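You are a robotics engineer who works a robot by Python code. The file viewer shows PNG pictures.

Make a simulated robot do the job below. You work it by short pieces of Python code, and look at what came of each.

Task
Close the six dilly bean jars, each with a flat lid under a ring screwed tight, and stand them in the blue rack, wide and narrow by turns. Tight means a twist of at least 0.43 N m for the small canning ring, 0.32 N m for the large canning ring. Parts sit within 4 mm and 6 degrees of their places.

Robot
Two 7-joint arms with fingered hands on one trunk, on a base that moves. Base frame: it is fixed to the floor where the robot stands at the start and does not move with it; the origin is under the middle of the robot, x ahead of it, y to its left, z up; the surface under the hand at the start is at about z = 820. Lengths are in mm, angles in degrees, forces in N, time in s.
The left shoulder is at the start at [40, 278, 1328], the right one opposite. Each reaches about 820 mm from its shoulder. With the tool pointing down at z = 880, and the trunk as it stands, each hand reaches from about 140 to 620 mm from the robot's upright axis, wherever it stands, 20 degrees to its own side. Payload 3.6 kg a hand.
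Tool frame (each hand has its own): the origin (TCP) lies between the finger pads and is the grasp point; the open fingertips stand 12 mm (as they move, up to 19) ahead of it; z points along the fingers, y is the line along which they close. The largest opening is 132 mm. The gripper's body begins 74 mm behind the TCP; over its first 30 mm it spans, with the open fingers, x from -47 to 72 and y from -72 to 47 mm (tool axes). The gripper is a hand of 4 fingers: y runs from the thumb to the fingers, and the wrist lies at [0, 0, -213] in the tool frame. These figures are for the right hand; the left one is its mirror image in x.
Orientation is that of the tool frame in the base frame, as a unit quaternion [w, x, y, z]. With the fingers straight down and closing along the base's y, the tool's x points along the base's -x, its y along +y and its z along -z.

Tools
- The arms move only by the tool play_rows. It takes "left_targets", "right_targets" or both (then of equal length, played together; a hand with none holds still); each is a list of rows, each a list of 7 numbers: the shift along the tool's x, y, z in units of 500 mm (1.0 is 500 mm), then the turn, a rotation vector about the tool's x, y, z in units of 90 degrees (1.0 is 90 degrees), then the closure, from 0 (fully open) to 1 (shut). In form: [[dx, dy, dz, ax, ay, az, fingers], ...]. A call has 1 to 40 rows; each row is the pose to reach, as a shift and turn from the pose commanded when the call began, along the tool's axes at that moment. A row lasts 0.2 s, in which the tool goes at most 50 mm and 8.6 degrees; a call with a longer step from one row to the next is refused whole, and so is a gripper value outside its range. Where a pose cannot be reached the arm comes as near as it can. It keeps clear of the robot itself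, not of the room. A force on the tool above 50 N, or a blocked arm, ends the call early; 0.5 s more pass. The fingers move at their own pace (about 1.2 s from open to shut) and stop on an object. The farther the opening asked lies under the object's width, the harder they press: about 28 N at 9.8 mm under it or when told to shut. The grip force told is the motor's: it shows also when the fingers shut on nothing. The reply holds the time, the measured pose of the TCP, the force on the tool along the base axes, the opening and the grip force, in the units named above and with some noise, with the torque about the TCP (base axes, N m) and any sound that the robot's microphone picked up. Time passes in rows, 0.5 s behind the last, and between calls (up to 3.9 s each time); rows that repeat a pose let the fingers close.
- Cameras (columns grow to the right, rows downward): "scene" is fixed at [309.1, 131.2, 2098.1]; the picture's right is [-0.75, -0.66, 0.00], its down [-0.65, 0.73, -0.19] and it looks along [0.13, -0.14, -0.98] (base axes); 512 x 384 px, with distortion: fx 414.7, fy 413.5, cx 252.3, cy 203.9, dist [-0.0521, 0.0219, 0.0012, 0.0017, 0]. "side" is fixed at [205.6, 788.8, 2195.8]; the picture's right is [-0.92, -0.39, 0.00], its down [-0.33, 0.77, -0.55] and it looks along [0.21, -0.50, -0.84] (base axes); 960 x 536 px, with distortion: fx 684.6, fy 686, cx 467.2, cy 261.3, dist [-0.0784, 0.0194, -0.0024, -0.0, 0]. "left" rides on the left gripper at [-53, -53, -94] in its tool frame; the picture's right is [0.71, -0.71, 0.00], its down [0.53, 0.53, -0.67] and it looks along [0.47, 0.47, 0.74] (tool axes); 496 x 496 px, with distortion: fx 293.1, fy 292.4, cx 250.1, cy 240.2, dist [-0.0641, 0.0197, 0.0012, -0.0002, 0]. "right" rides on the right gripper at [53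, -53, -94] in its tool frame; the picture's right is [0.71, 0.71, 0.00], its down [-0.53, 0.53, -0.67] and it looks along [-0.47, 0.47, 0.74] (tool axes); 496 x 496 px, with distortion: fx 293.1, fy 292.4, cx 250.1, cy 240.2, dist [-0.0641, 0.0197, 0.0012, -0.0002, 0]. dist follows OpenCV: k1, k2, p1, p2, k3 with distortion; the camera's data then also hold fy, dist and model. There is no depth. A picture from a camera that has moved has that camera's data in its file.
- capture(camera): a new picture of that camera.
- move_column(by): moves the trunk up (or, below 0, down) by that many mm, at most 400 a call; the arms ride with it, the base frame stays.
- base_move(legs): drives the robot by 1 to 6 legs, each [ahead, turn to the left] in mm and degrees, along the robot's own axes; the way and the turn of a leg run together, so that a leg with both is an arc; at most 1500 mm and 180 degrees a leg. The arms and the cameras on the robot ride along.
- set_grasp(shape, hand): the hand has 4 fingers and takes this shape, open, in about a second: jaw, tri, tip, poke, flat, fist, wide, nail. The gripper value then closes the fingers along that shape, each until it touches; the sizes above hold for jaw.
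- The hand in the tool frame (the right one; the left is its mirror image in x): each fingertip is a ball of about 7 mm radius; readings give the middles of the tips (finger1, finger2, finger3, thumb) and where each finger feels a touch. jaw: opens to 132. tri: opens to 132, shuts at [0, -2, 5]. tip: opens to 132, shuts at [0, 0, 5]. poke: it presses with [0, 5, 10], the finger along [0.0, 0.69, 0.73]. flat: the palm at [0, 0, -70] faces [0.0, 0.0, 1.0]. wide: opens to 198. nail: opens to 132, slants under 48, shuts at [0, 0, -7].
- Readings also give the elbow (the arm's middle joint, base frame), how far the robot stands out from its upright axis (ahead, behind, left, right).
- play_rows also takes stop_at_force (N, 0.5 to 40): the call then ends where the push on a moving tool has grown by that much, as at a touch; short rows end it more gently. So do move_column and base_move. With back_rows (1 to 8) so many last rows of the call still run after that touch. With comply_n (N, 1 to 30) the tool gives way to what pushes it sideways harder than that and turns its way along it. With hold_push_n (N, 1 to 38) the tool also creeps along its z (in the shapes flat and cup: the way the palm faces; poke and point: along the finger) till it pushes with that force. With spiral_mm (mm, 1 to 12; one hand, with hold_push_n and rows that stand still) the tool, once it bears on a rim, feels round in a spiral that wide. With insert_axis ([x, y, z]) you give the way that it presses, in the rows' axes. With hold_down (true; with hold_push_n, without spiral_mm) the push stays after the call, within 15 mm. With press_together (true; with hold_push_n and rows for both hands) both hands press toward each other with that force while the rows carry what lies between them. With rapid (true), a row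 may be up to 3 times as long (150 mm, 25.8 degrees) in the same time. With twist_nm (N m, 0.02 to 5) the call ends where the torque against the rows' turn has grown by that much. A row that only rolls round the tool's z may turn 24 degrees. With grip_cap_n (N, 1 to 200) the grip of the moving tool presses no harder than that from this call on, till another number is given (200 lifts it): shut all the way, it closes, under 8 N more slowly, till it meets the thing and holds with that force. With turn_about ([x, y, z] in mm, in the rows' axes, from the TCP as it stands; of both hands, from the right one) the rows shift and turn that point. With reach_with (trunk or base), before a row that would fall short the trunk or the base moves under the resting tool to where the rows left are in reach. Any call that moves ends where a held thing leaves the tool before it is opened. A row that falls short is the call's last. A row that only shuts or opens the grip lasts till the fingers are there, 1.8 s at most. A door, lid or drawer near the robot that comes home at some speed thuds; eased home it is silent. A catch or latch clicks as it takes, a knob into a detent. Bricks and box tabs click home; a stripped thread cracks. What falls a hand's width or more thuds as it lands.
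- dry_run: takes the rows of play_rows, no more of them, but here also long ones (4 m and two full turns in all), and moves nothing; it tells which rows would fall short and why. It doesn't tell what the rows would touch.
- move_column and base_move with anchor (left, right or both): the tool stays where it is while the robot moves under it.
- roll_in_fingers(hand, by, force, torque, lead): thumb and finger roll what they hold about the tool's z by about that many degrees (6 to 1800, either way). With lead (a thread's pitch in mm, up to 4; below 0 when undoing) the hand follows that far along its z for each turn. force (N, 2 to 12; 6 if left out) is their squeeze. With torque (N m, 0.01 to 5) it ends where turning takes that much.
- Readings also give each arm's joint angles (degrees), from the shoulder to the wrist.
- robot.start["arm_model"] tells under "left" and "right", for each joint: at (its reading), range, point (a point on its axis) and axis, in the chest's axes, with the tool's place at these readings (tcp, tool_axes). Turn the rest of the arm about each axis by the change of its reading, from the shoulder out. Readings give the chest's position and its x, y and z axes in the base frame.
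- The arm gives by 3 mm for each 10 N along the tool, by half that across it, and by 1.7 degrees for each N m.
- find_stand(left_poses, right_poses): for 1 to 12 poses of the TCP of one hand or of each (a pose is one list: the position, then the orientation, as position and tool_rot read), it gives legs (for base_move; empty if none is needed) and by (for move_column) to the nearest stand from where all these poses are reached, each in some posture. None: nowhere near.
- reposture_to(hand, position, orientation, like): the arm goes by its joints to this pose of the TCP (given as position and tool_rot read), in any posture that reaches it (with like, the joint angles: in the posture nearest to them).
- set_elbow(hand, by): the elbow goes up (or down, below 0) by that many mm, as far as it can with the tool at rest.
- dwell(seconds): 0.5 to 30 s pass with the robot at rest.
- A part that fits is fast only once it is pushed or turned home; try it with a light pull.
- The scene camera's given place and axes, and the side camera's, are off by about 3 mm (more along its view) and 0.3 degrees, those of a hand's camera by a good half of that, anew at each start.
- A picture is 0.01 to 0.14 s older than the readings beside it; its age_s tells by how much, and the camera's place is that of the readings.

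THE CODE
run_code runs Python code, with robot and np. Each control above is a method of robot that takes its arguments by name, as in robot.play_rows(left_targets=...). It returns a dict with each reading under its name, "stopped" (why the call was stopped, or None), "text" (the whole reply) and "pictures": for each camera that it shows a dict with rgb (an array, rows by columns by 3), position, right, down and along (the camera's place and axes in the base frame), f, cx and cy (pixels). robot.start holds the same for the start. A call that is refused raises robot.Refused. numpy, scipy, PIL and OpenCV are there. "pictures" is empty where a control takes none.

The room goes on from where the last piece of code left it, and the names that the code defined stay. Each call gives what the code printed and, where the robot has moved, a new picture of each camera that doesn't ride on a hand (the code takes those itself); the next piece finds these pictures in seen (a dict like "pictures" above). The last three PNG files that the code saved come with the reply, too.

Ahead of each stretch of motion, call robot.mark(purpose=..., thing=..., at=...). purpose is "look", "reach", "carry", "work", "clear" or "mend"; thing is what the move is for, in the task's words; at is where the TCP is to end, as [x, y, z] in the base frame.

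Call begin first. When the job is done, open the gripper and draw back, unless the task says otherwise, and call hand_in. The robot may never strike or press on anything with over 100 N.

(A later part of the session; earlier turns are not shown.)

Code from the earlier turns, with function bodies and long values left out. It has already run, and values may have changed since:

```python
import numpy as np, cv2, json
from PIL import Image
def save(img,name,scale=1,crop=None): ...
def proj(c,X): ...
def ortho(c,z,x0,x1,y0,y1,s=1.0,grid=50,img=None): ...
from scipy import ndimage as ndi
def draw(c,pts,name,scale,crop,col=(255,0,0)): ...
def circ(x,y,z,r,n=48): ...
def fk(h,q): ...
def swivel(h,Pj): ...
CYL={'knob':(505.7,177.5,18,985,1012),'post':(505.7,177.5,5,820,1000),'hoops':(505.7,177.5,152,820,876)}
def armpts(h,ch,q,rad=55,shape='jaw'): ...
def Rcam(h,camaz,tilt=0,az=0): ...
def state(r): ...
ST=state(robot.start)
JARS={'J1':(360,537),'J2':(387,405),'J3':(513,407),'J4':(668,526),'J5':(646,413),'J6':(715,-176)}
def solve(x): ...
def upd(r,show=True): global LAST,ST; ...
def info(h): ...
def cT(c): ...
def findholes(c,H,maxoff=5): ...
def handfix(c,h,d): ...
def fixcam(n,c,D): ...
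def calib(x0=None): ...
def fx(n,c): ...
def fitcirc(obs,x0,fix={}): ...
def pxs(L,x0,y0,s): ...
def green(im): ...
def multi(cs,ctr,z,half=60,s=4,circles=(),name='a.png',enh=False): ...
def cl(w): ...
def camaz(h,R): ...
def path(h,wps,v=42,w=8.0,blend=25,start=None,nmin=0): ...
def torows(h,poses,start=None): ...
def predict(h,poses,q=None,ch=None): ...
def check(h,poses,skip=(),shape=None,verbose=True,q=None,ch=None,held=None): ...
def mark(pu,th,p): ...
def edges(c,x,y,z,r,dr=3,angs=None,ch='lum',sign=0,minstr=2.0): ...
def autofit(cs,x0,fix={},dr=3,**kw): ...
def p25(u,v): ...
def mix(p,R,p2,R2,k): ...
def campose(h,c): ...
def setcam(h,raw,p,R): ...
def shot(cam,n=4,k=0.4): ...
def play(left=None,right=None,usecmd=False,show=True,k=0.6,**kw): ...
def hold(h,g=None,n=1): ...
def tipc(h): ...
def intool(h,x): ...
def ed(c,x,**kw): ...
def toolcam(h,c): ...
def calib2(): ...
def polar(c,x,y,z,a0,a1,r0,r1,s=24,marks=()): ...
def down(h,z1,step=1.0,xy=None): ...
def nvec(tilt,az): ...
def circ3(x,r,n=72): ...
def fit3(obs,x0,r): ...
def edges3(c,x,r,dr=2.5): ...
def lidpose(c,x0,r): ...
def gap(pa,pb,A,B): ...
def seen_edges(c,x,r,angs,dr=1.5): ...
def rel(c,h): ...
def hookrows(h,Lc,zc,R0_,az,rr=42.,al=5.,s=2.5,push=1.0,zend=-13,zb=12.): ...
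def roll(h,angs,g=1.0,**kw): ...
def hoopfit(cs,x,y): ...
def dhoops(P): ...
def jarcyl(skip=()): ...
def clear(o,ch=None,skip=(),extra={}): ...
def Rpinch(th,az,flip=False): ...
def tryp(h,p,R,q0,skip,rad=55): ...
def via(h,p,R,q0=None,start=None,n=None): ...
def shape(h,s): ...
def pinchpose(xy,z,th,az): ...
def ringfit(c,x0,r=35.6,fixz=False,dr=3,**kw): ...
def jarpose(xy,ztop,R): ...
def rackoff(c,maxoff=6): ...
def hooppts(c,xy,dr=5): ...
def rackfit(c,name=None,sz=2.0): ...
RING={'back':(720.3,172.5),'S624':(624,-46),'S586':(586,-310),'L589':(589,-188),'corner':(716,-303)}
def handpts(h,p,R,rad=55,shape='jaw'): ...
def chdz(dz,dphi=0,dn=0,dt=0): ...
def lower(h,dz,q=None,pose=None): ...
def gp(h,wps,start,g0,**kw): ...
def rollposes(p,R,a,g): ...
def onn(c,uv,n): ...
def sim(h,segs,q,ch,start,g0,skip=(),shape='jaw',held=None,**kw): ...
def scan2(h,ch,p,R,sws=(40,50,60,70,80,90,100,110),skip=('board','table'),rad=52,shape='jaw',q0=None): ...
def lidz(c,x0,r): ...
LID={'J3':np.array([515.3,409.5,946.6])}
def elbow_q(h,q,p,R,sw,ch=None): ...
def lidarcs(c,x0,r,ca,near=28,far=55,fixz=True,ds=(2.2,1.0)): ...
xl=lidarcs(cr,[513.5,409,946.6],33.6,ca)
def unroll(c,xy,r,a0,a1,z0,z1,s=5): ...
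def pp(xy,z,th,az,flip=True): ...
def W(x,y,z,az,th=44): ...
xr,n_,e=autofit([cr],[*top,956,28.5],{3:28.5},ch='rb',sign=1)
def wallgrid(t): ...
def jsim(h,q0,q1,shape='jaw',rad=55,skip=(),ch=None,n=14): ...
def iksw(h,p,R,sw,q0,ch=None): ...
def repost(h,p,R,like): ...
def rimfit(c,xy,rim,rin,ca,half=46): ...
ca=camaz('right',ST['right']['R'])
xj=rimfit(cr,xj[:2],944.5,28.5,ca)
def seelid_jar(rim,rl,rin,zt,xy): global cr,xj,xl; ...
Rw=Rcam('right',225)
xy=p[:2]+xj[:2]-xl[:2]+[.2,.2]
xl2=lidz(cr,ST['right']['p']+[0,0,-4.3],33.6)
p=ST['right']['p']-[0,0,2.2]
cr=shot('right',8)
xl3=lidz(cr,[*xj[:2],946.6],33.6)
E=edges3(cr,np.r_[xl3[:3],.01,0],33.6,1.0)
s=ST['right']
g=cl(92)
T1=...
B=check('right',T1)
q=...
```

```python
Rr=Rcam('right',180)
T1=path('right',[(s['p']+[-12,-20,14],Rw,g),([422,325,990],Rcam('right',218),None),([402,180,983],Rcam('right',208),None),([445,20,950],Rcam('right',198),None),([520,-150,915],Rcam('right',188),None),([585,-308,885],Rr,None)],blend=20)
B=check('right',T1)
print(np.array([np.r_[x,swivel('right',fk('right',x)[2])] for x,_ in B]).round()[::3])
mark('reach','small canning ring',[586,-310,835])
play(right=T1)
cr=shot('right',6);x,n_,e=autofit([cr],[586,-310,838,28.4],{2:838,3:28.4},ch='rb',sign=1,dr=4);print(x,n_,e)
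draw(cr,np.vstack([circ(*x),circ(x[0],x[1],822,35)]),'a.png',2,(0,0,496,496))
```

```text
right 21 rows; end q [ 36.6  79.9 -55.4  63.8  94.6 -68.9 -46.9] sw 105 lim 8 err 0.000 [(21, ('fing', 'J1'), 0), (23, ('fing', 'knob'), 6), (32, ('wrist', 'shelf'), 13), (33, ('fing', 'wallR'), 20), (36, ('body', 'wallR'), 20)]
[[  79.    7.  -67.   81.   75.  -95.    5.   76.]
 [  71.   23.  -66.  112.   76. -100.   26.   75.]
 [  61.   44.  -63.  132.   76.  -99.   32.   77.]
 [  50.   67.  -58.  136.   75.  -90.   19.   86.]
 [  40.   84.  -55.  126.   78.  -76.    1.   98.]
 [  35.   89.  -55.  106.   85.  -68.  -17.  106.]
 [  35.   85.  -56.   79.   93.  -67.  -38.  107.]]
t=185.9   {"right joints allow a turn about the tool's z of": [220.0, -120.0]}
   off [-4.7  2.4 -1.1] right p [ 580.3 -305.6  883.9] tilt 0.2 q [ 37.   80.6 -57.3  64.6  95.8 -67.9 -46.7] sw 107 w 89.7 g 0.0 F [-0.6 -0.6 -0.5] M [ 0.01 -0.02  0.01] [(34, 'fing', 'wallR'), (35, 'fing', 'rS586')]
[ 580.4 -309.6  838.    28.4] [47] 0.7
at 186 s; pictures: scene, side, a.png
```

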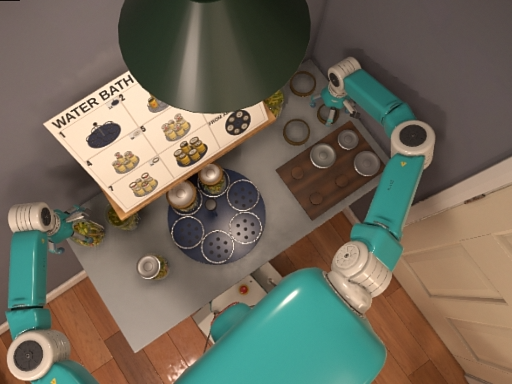

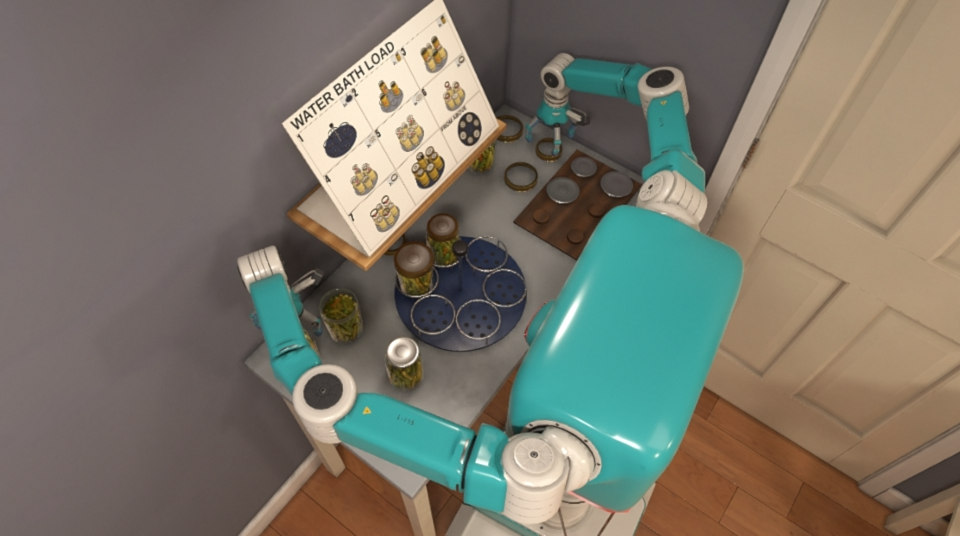

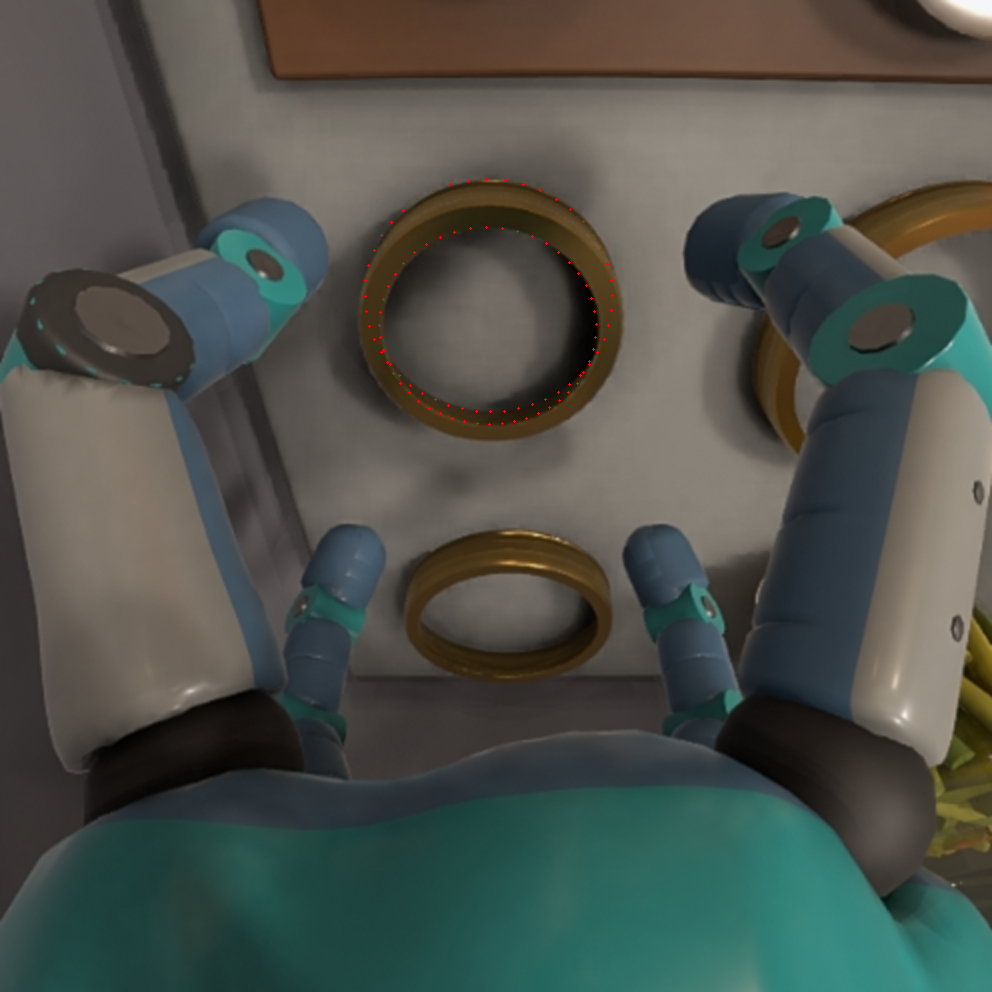

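```python
print(ST['stand'],ST['right']['p'])
x,n_,e=autofit([cr],[580.4,-309.3,838,35],{2:838,3:35},ch='rb',sign=-1,dr=2,angs=np.r_[np.arange(-100,101,5)]);print(x,n_,e)
xc,n_,e=autofit([cr],[712,-303,838,35.6],{2:838,3:35.6},ch='rb',sign=1,dr=5,angs=np.arange(100,261,5));print('corner',xc,n_,e)
pg=np.array([x[0],x[1],835.3]);CYL['rS586']=(x[0],x[1],35,820,839)
T2=path('right',[(pg+[0,0,22],Rr,cl(88)),(pg+[0,0,.5],Rr,cl(86))],v=13,blend=4);check('right',T2,skip=('table',))
play(right=T2)
cr=shot('right',6);x,n_,e=autofit([cr],[*pg[:2],838,28.4],{3:28.4},ch='rb',sign=1);print(x,n_,e,intool('right',x))
draw(cr,np.vstack([circ(*x),circ(x[0],x[1],822,35)]),'a.png',2,(0,0,496,496))
```

```text
(np.float64(90.1084980415586), np.float64(275.9301697544044), 8.15, -76.19999999999982) [ 580.1 -305.7  884.3]
[ 579.5 -308.7  838.    35. ] [41] 0.5
corner [ 712.1 -303.9  838.    35.6] [33] 0.3
right 6 rows; end q [ 35.4  74.5 -58.4  57.5  94.7 -63.8 -49.6] sw 107 lim 48 err 0.000 [(8, ('fing', 'rS586'), 5), (15, ('fing', 'board'), 5), (34, ('fing', 'wallR'), 3), (35, ('body', 'wallR'), 5), (37, ('fing', 'rL589'), 5)]
t=187.4   {"right joints allow a turn about the tool's z of": [220.0, -120.0]}
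   off [ 0.8 -1.7 -0.9] right p [ 580.  -309.7  835.3] tilt 0.2 q [ 36.5  75.5 -61.1  58.2  96.3 -62.7 -49.5] sw 109 w 85.6 g 0.1 F [-0.6  0.6 -1. ] M [0.02 0.01 0.01] [(3, 'fing', 'table'), (7, 'fing', 'rS586')]
[ 581.8 -309.8  835.6   28.4] [57] 0.4 [-1.4  1.4 -0.6]
at 187 s; pictures: scene, side, a.png
```

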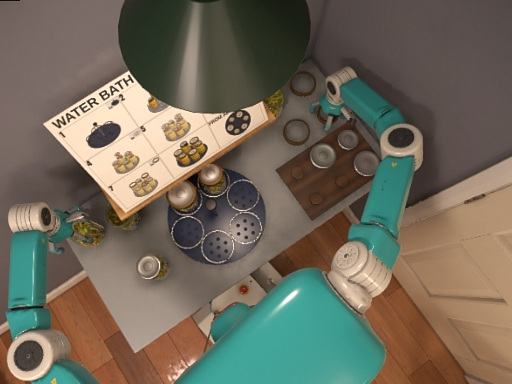

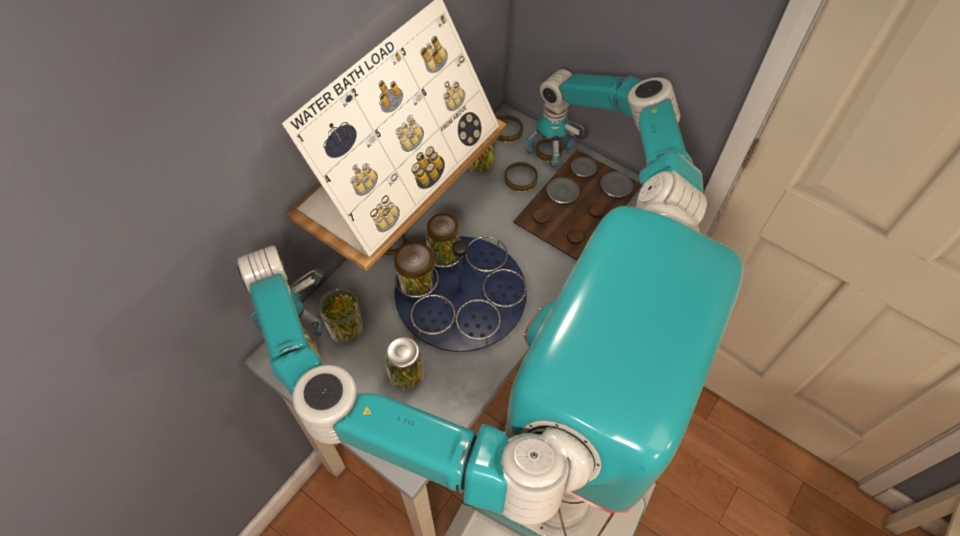

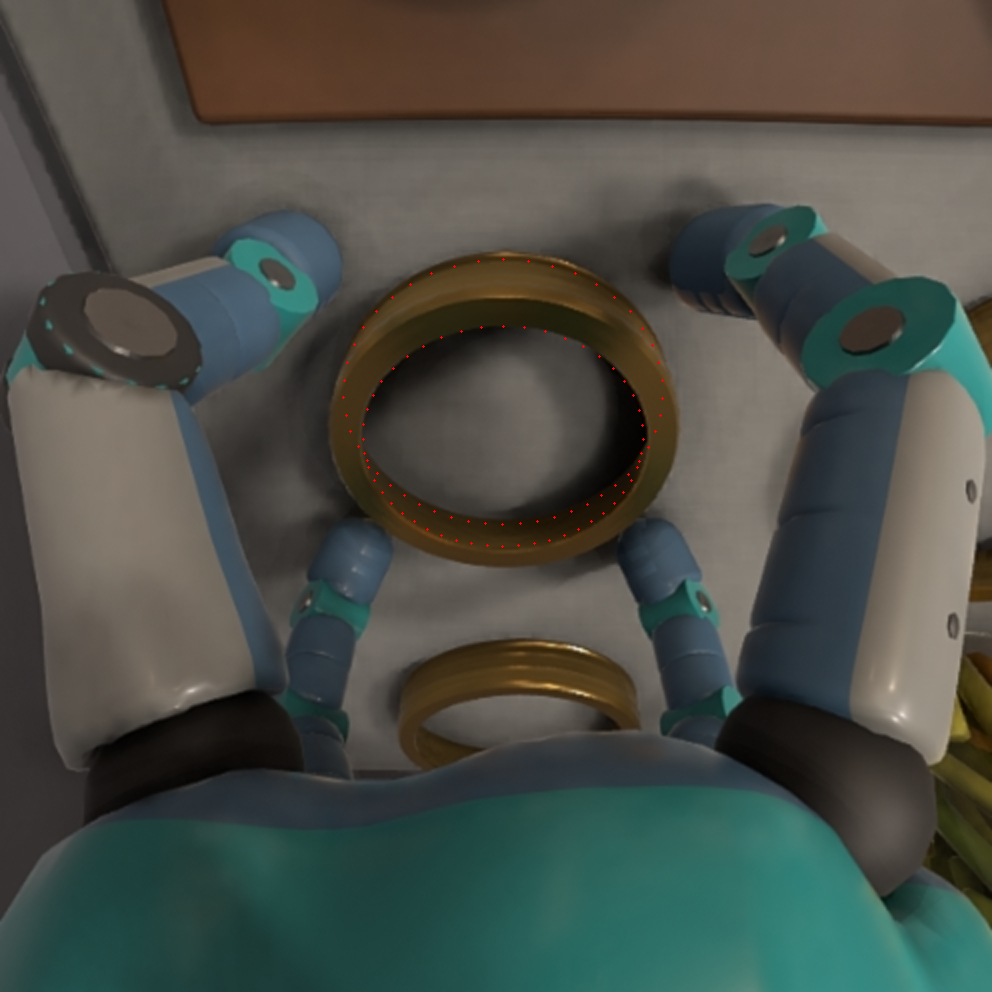

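```python
pg=ST['right']['p']+[.5,0,-1.0]
play(right=[(pg,Rr,cl(78)),(pg,Rr,1.),(pg,Rr,1.)],grip_cap_n=200)
cr=shot('right',8);x,n_,e=autofit([cr],[*pg[:2],838,28.5],{3:28.5},ch='rb',sign=1);print(x,n_,e,intool('right',x))
draw(cr,np.vstack([circ(*x)]),'a.png',4,(130,90,380,310))
del CYL['rS586'];RING.pop('S586');RING['corner']=(713,-303.5);CYL['rcorner']=(713,-303.5,44,820,839)
p=ST['right']['p'];cz=385
T3=path('right',[(p+[0,0,30],Rr,None),([560,-265,885],Rcam('right',195),None),([505,-140,915],Rcam('right',235),None),([443,20,950],Rcam('right',275),None),([402,180,975],Rcam('right',315),None),([420,325,980],Rcam('right',352),None),([*LID['J1'][:2],980],Rcam('right',cz),None)],blend=16)
B=check('right',[(a,b,cl(65)) for a,b,c in T3],skip=('table',));print(gap(None,None,[(ST['left']['q'],0)],B))
print(np.array([np.r_[x,swivel('right',fk('right',x)[2])] for x,_ in B]).round()[::3])
```

```text
t=188.7   {'left_mean force': [0.08, -0.53, 0.26], 'right_mean force': [-0.28, -0.12, 0.37], 'right_touch': [[36.5, 0.4, 4.6], [0.2, 35.7, 5.5], [-36.7, -0.5, 6.0], [-0.2, -34.4, 4.6]], "right joints allow a turn about the tool's z of": [220.0, -120.0]}
   off [ 1.2 -0.5 -0.4] right p [ 581.1 -310.1  833.8] tilt 0.2 q [ 36.5  75.3 -61.1  57.8  96.3 -62.7 -49.7] sw 109 w 65.0 g 28.3 F [0.6 0.6 0.2] M [-0.01  0.04 -0.01] [(-4, 'fing', 'rS586'), (2, 'fing', 'table')]
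[ 581.9 -309.9  837.1   28.5] [56] 0.5 [-0.5  1.  -3. ]
right 28 rows; end q [  84.3    5.8  -73.1   75.5   80.8  -88.7 -156.9] sw 84 lim 8 err 0.000 [(18, ('fing', 'J1'), 24), (25, ('fing', 'knob'), 17), (29, ('fing', 'board'), 0), (32, ('cam', 'shelf'), 24), (33, ('fing', 'rL589'), 1)]
60
[[  37.   77.  -61.   60.   97.  -64.  -49.  109.]
 [  36.   88.  -61.   87.   93.  -63.  -52.  111.]
 [  37.   91.  -61.  106.   87.  -64.  -58.  110.]
 [  41.   88.  -60.  122.   80.  -70.  -61.  104.]
 [  48.   78.  -62.  134.   76.  -81.  -63.   95.]
 [  58.   60.  -65.  136.   75.  -90.  -68.   85.]
 [  67.   41.  -69.  129.   76.  -95.  -79.   81.]
 [  74.   25.  -72.  112.   78.  -93. -102.   81.]
 [  80.   14.  -73.   92.   79.  -91. -132.   83.]
 [  84.    6.  -73.   75.   81.  -89. -157.   84.]]
at 189 s; pictures: scene, side, a.png
```

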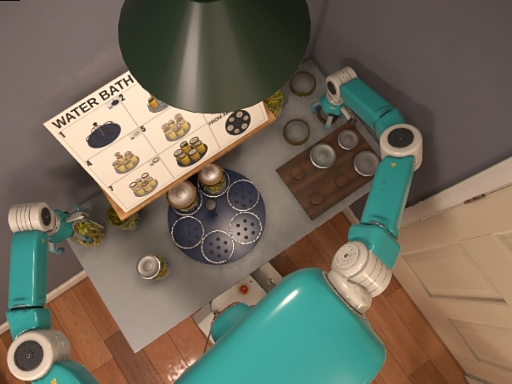

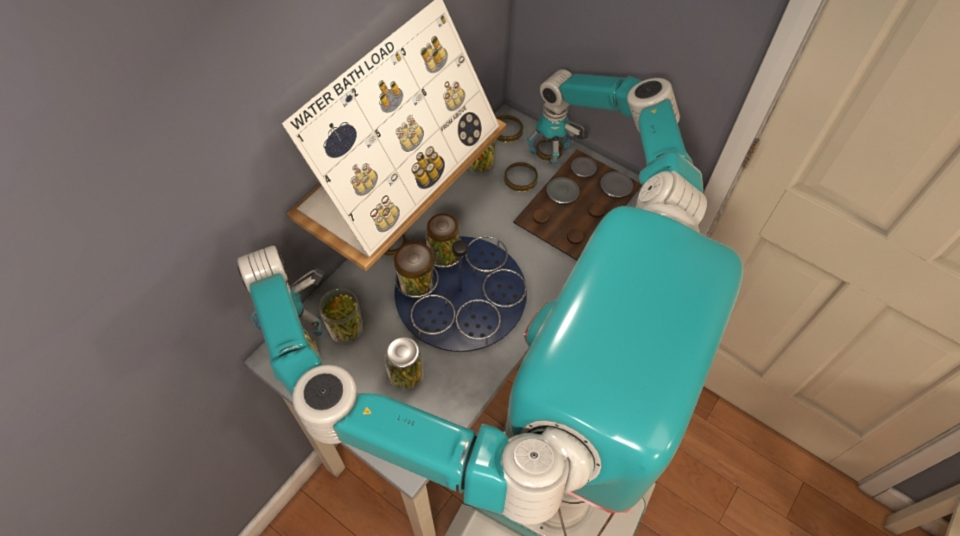

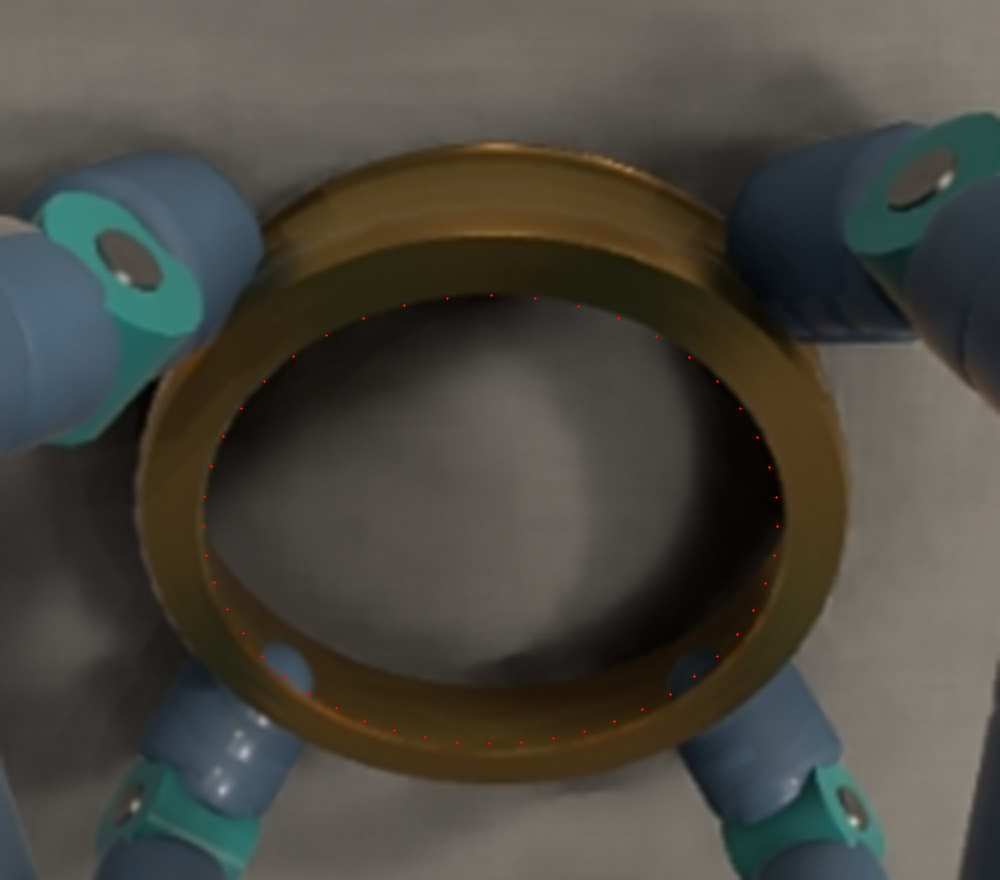

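```python
mark('carry','small canning ring',[*LID['J1'][:2],951])
play(right=T3)
def seering_lid(L,rl,rin):
    global cr,xr,xl,ca
    cr=shot('right',8);ca=camaz('right',ST['right']['R'])
    xr,n_,e=autofit([cr],[*(ST['right']['p']+[0,0,3.3]),rin],{3:rin},ch='rb',sign=1);print('ring',xr,n_,e,intool('right',xr))
    xl=lidarcs(cr,L,rl,ca,ds=(3.5,1.5,1.0))
    draw(cr,np.vstack([circ(*xr),circ(*xl)]),'a.png',3.5,(110,60,400,320))
    save(polar(cr,xl[0],xl[1],xl[2],ca-90,ca+270,rl-7,rl+6,s=30),'b.png',1.5)
seering_lid(LID['J1'],33.6,28.5)
```

```text
t=194.8   {'right_touch': [[34.7, -0.2, 4.6], [-0.1, 36.4, 3.8], [-36.3, 0.1, 4.8], [-0.5, -35.1, 4.5]], "right joints allow a turn about the tool's z of": [340.0, -10.0]}
   off [-1.   0.5  4.2] right p [469.2 418.3 982.5] tilt 0.3 q [  85.     6.2  -72.6   76.1   81.7  -89.  -156.5] sw 84 w 64.9 g 28.3 F [ 0.6 -0.6 -0.3] M [ 0.01 -0.01  0.04] [(25, 'fing', 'J1'), (59, 'cam', 'shelf')]
ring [468.8 417.6 987.3  28.5] [54] 0.2 [ 0.3  0.7 -4.2]
[471.2 421.  947.   33.6] [-2.5  0.5 -0.1  0.9  0.9  0.9 -2.6 -2.2 -0.3 -1.2 -1.1 -0.5  0.   0.6  0.9  1.8 -0.6  2.3 -0.1  0.  -0.3 -0.5 -0.1  0.2 -0.2 -0.2 -0.3 -0.7  0.   0. ]
at 195 s; pictures: scene, side, a.png, b.png
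```

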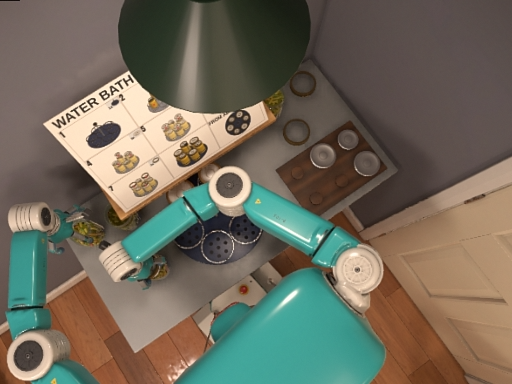

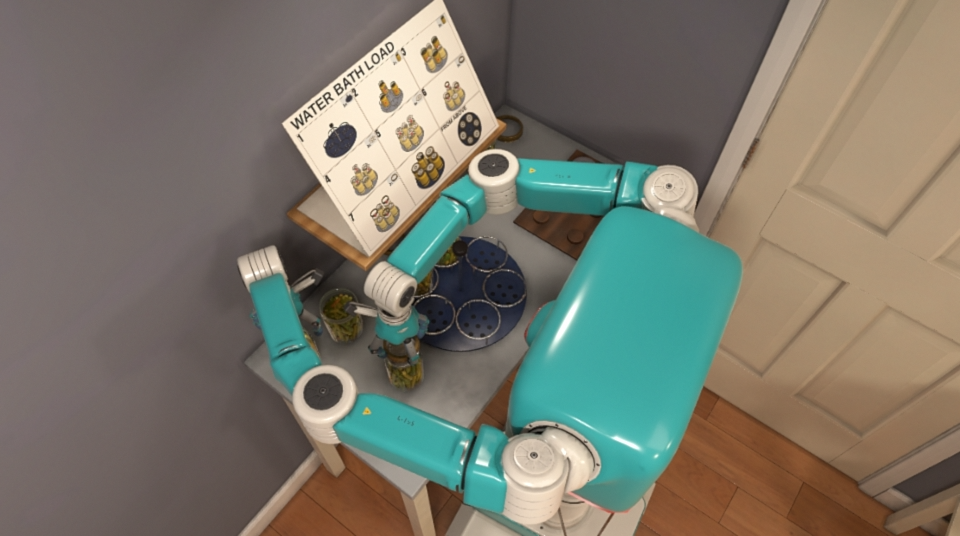

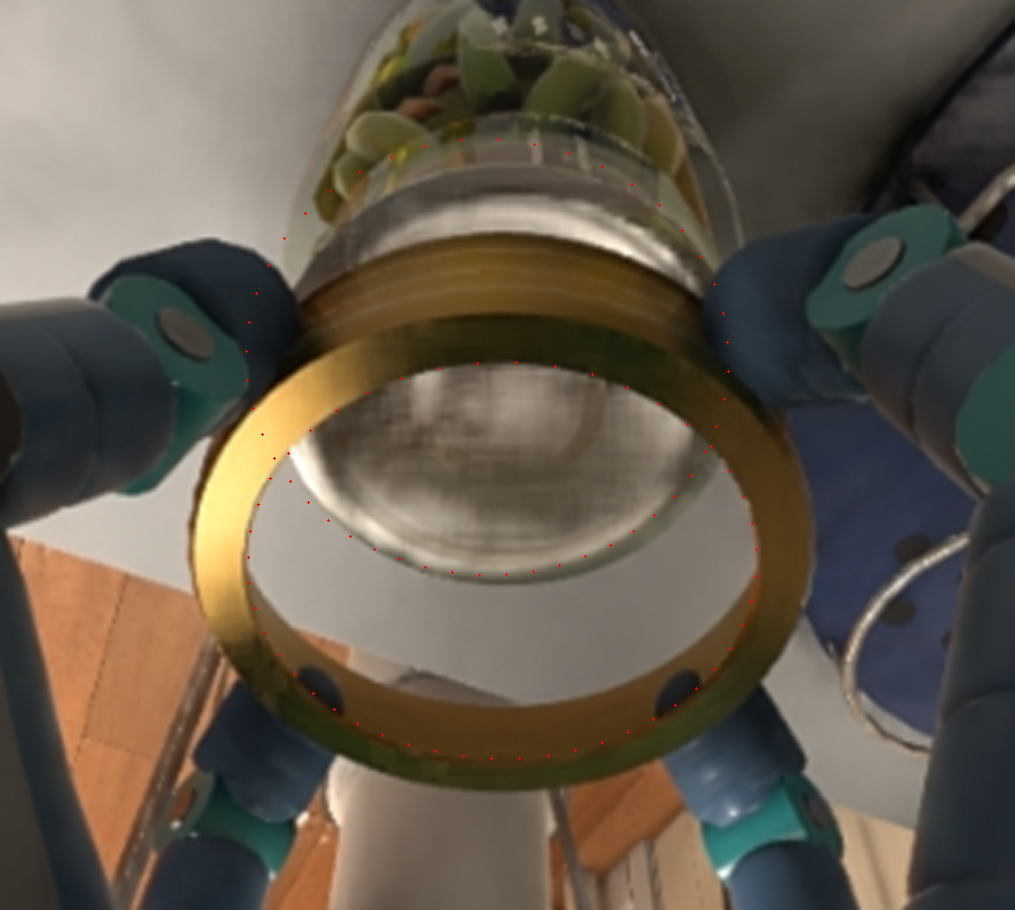

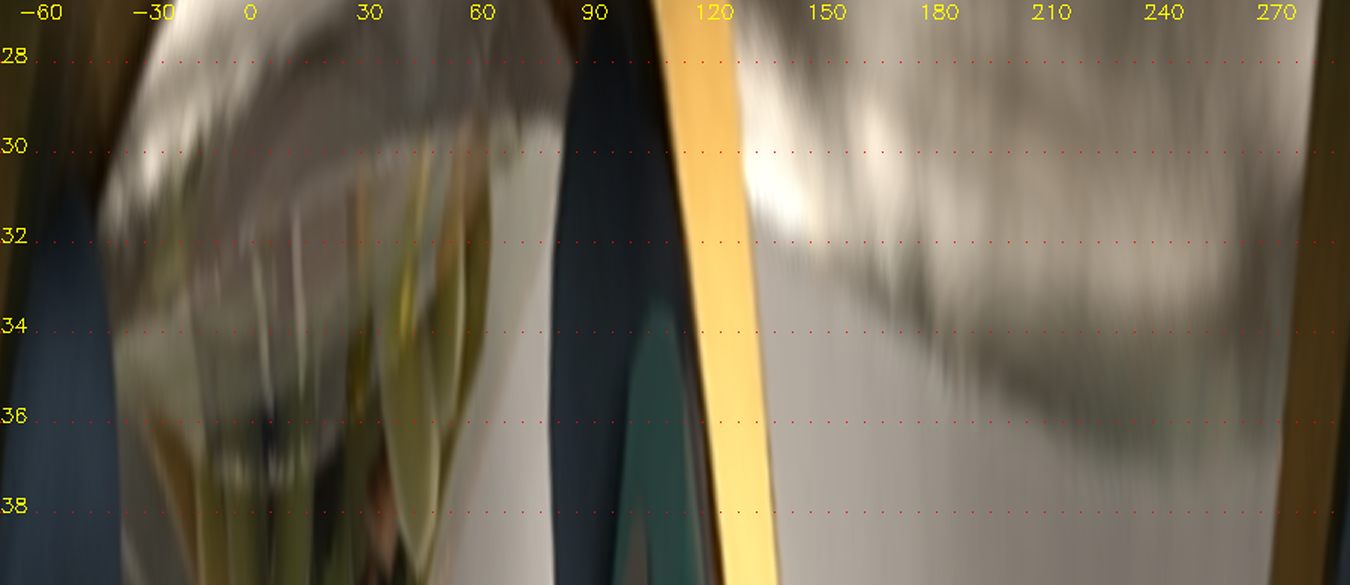

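```python
x_a=lidarcs(cr,[469.7,417.3,946.6],33.6,ca,ds=(.8,.6),near=45,far=62);x_b=lidarcs(cr,[469.2,417.1,946],33.6,ca,ds=(.8,.6),near=45,far=62,fixz=False)
save(polar(cr,x_b[0],x_b[1],x_b[2],ca-90,ca+270,28,39,s=30),'b.png',1.5);print(ST['right']['p'],xr)
```

```text
[470.1 417.5 946.6  33.6] [ 0.9 -0.3 -1.2  1.  -0.3 -1.3 -0.4 -1.3  0.  -1.3 -0.7  0.9 -1.1 -1.1  0.2  0.   0.  -0.5 -0.1  0.1 -0.2 -0.2 -0.6 -0.4 -0.5 -0.4 -0.  -0.2 -0.3 -0.  -0.5
 -0.4 -0.2 -0.4 -0.4 -1.   0.   0. ]
[469.3 417.  945.4  33.6] [ 0.9 -1.3 -0.9  1.   0.6 -0.7  0.6 -0.7  1.  -0.7  0.3 -0.3 -0.5 -1.   0.7  0.4  0.4  0.   0.2  0.4  0.   0.  -0.3 -0.2 -0.3 -0.2  0.1  0.1 -0.2  0.3 -0.2
 -0.1  0.1  0.2  0.2 -0.4  0. ]
[468.7 418.4 983.1] [468.8 417.6 987.3  28.5]
at 195 s; pictures: b.png
```

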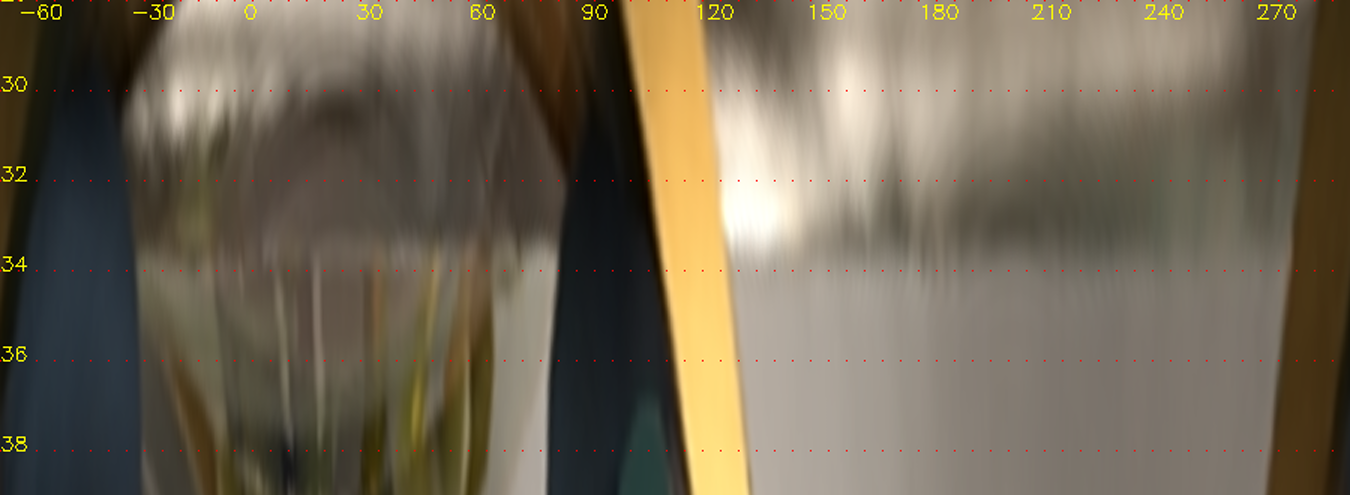

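```python
p=ST['right']['p'];R0_=Rcam('right',ca)
Lc=p[:2]+x_b[:2]-xr[:2]+[.7,.45];zc=p[2]-(xr[2]-x_b[2]-19.2);print(Lc,zc)
H=[(np.r_[Lc,zc+15],R0_,1.),(np.r_[Lc,zc+9],R0_,1.)]+hookrows('right',Lc,zc,R0_,ca,rr=34,al=7,zend=-17,zb=12.7,push=.8)
play(right=H,stop_at_force=6)
cr=shot('right',6);save(cr['rgb'],'a.png',4,(130,70,380,310))
```

```text
[469.9 418.2] 960.3845140165813
t=198.4 STOP: stopped in row 15 (right hand): the force on the tool changed by as much as was asked; the commanded pose now lies on the row's line, as far along as the tool got {'right_touch': [[35.8, -0.8, 4.5], [-0.1, 36.3, 4.0], [-36.2, 0.2, 4.5], [0.0, -34.9, 3.3]], "right joints allow a turn about the tool's z of": [320.0, -10.0], 'stopped in row 15 (right hand)': "the force on the tool changed by as much as was asked; the commanded pose now lies on the row's line, as far along as the tool got"}
   off [ 2.9 -0.8 15.7] right p [472.7 417.3 959.7] tilt 0.4 q [  82.6    5.6  -74.2   75.    79.5  -87.  -157.7] sw 84 w 64.9 g 28.3 F [0.3 0.2 1.6] M [0.02 0.   0.  ] [(0, 'fing', 'J1'), (59, 'fore0', 'shelf')]
at 198 s; pictures: scene, side, a.png
```

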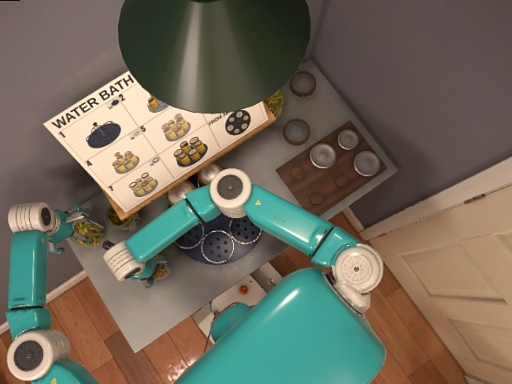

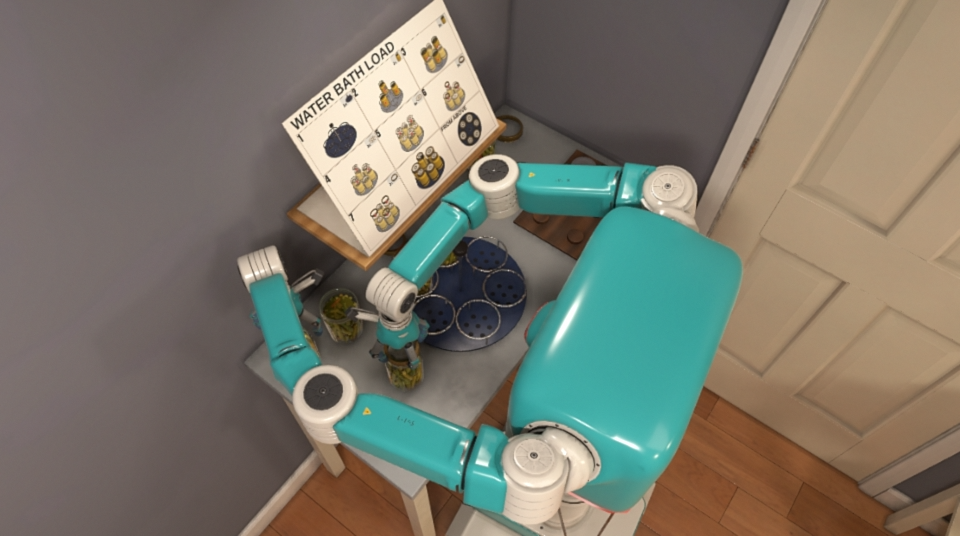

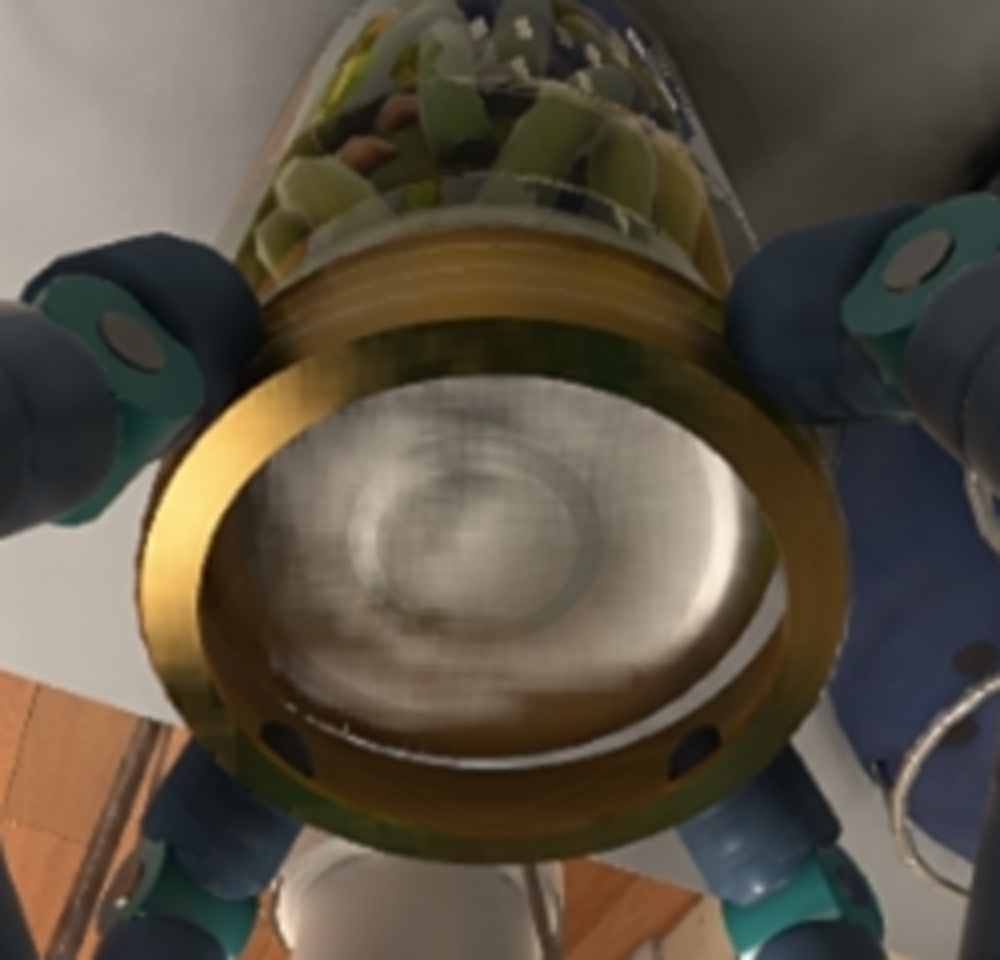

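```python
cr=shot('right',10);ca=camaz('right',ST['right']['R']);p=ST['right']['p']
xr,n_,e=autofit([cr],[*(p+[0,0,4]),28.5],{3:28.5},ch='rb',sign=1);print('ring',xr,n_,e,intool('right',xr),p)
save(polar(cr,470,418,946,ca+90,ca+330,27,40,s=30),'b.png',1.5)
save(ortho(cr,946,425,515,373,463,10,grid=0),'a.png')
im=np.array(Image.open('a.png'))
for r in(11.1,14,33.6):
    for X in circ(470,418,946,r,72): cv2.circle(im,(int((463-X[1])*10),int((515-X[0])*10)),1,(255,0,0),-1)
save(im,'a.png')
```

```text
ring [471.6 415.9 962.9  28.5] [49] 0.3 [ 0.1  1.2 -3.3] [471.8 417.1 959.6]
at 198 s; pictures: b.png, a.png
```

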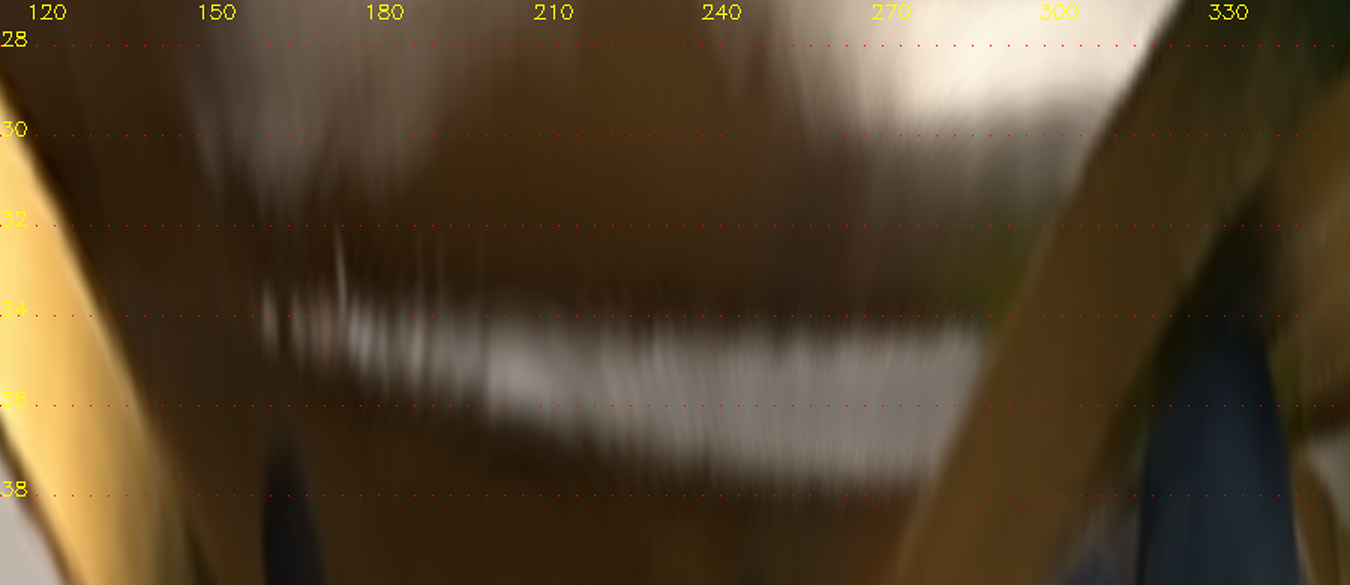

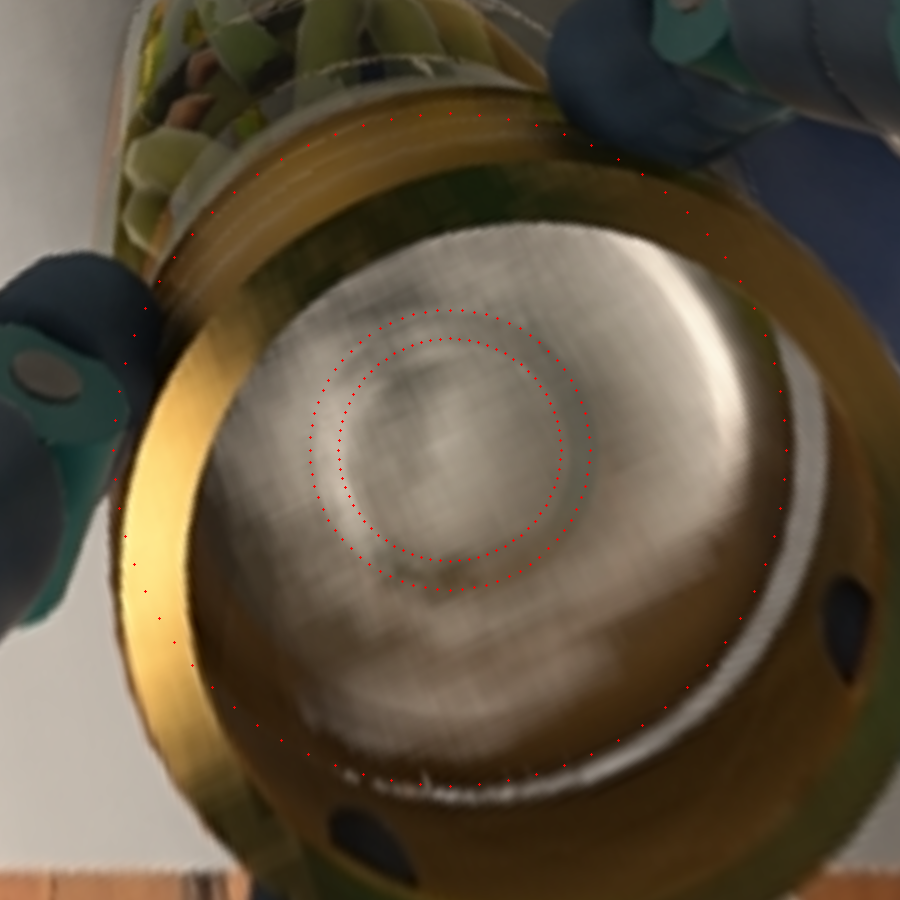

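```python
p=ST['right']['p'].copy();d=np.array([-1.9,1.4,0])
mark('mend','small canning ring',p+d-[0,0,10])
play(right=[(p+[0,0,2],R0_,1.),(p+d+[0,0,2],R0_,1.),(p+d+[0,0,2],R0_,1.)])
cr=shot('right',10);ca=camaz('right',ST['right']['R']);p=ST['right']['p']
xr,n_,e=autofit([cr],[*(p+[0,0,4]),28.5],{3:28.5},ch='rb',sign=1);print('ring',xr,n_,e,intool('right',xr),p)
save(polar(cr,xr[0],xr[1],946,ca+90,ca+270,29,42,s=30),'b.png',1.5)
save(cr['rgb'],'a.png',4,(130,70,380,310))
```

```text
t=199.5   {'right_touch': [[36.0, -0.7, 5.9], [0.4, 35.8, 3.5], [-36.3, 0.6, 5.0], [0.4, -34.9, 3.6]], "right joints allow a turn about the tool's z of": [320.0, -10.0]}
   off [-0.1 -0.2  0.8] right p [469.9 418.3 962.1] tilt 0.2 q [  83.     5.4  -74.2   75.4   79.4  -87.5 -156.5] sw 84 w 64.9 g 28.2 F [-0.6 -0.1 -0.2] M [-0.02  0.05  0.01] [(3, 'fing', 'J1'), (61, 'fore0', 'shelf')]
ring [469.7 416.9 965.4  28.5] [49] 0.3 [ 0.2  1.1 -3.6] [469.9 418.  961.8]
at 199 s; pictures: scene, side, b.png, a.png
```

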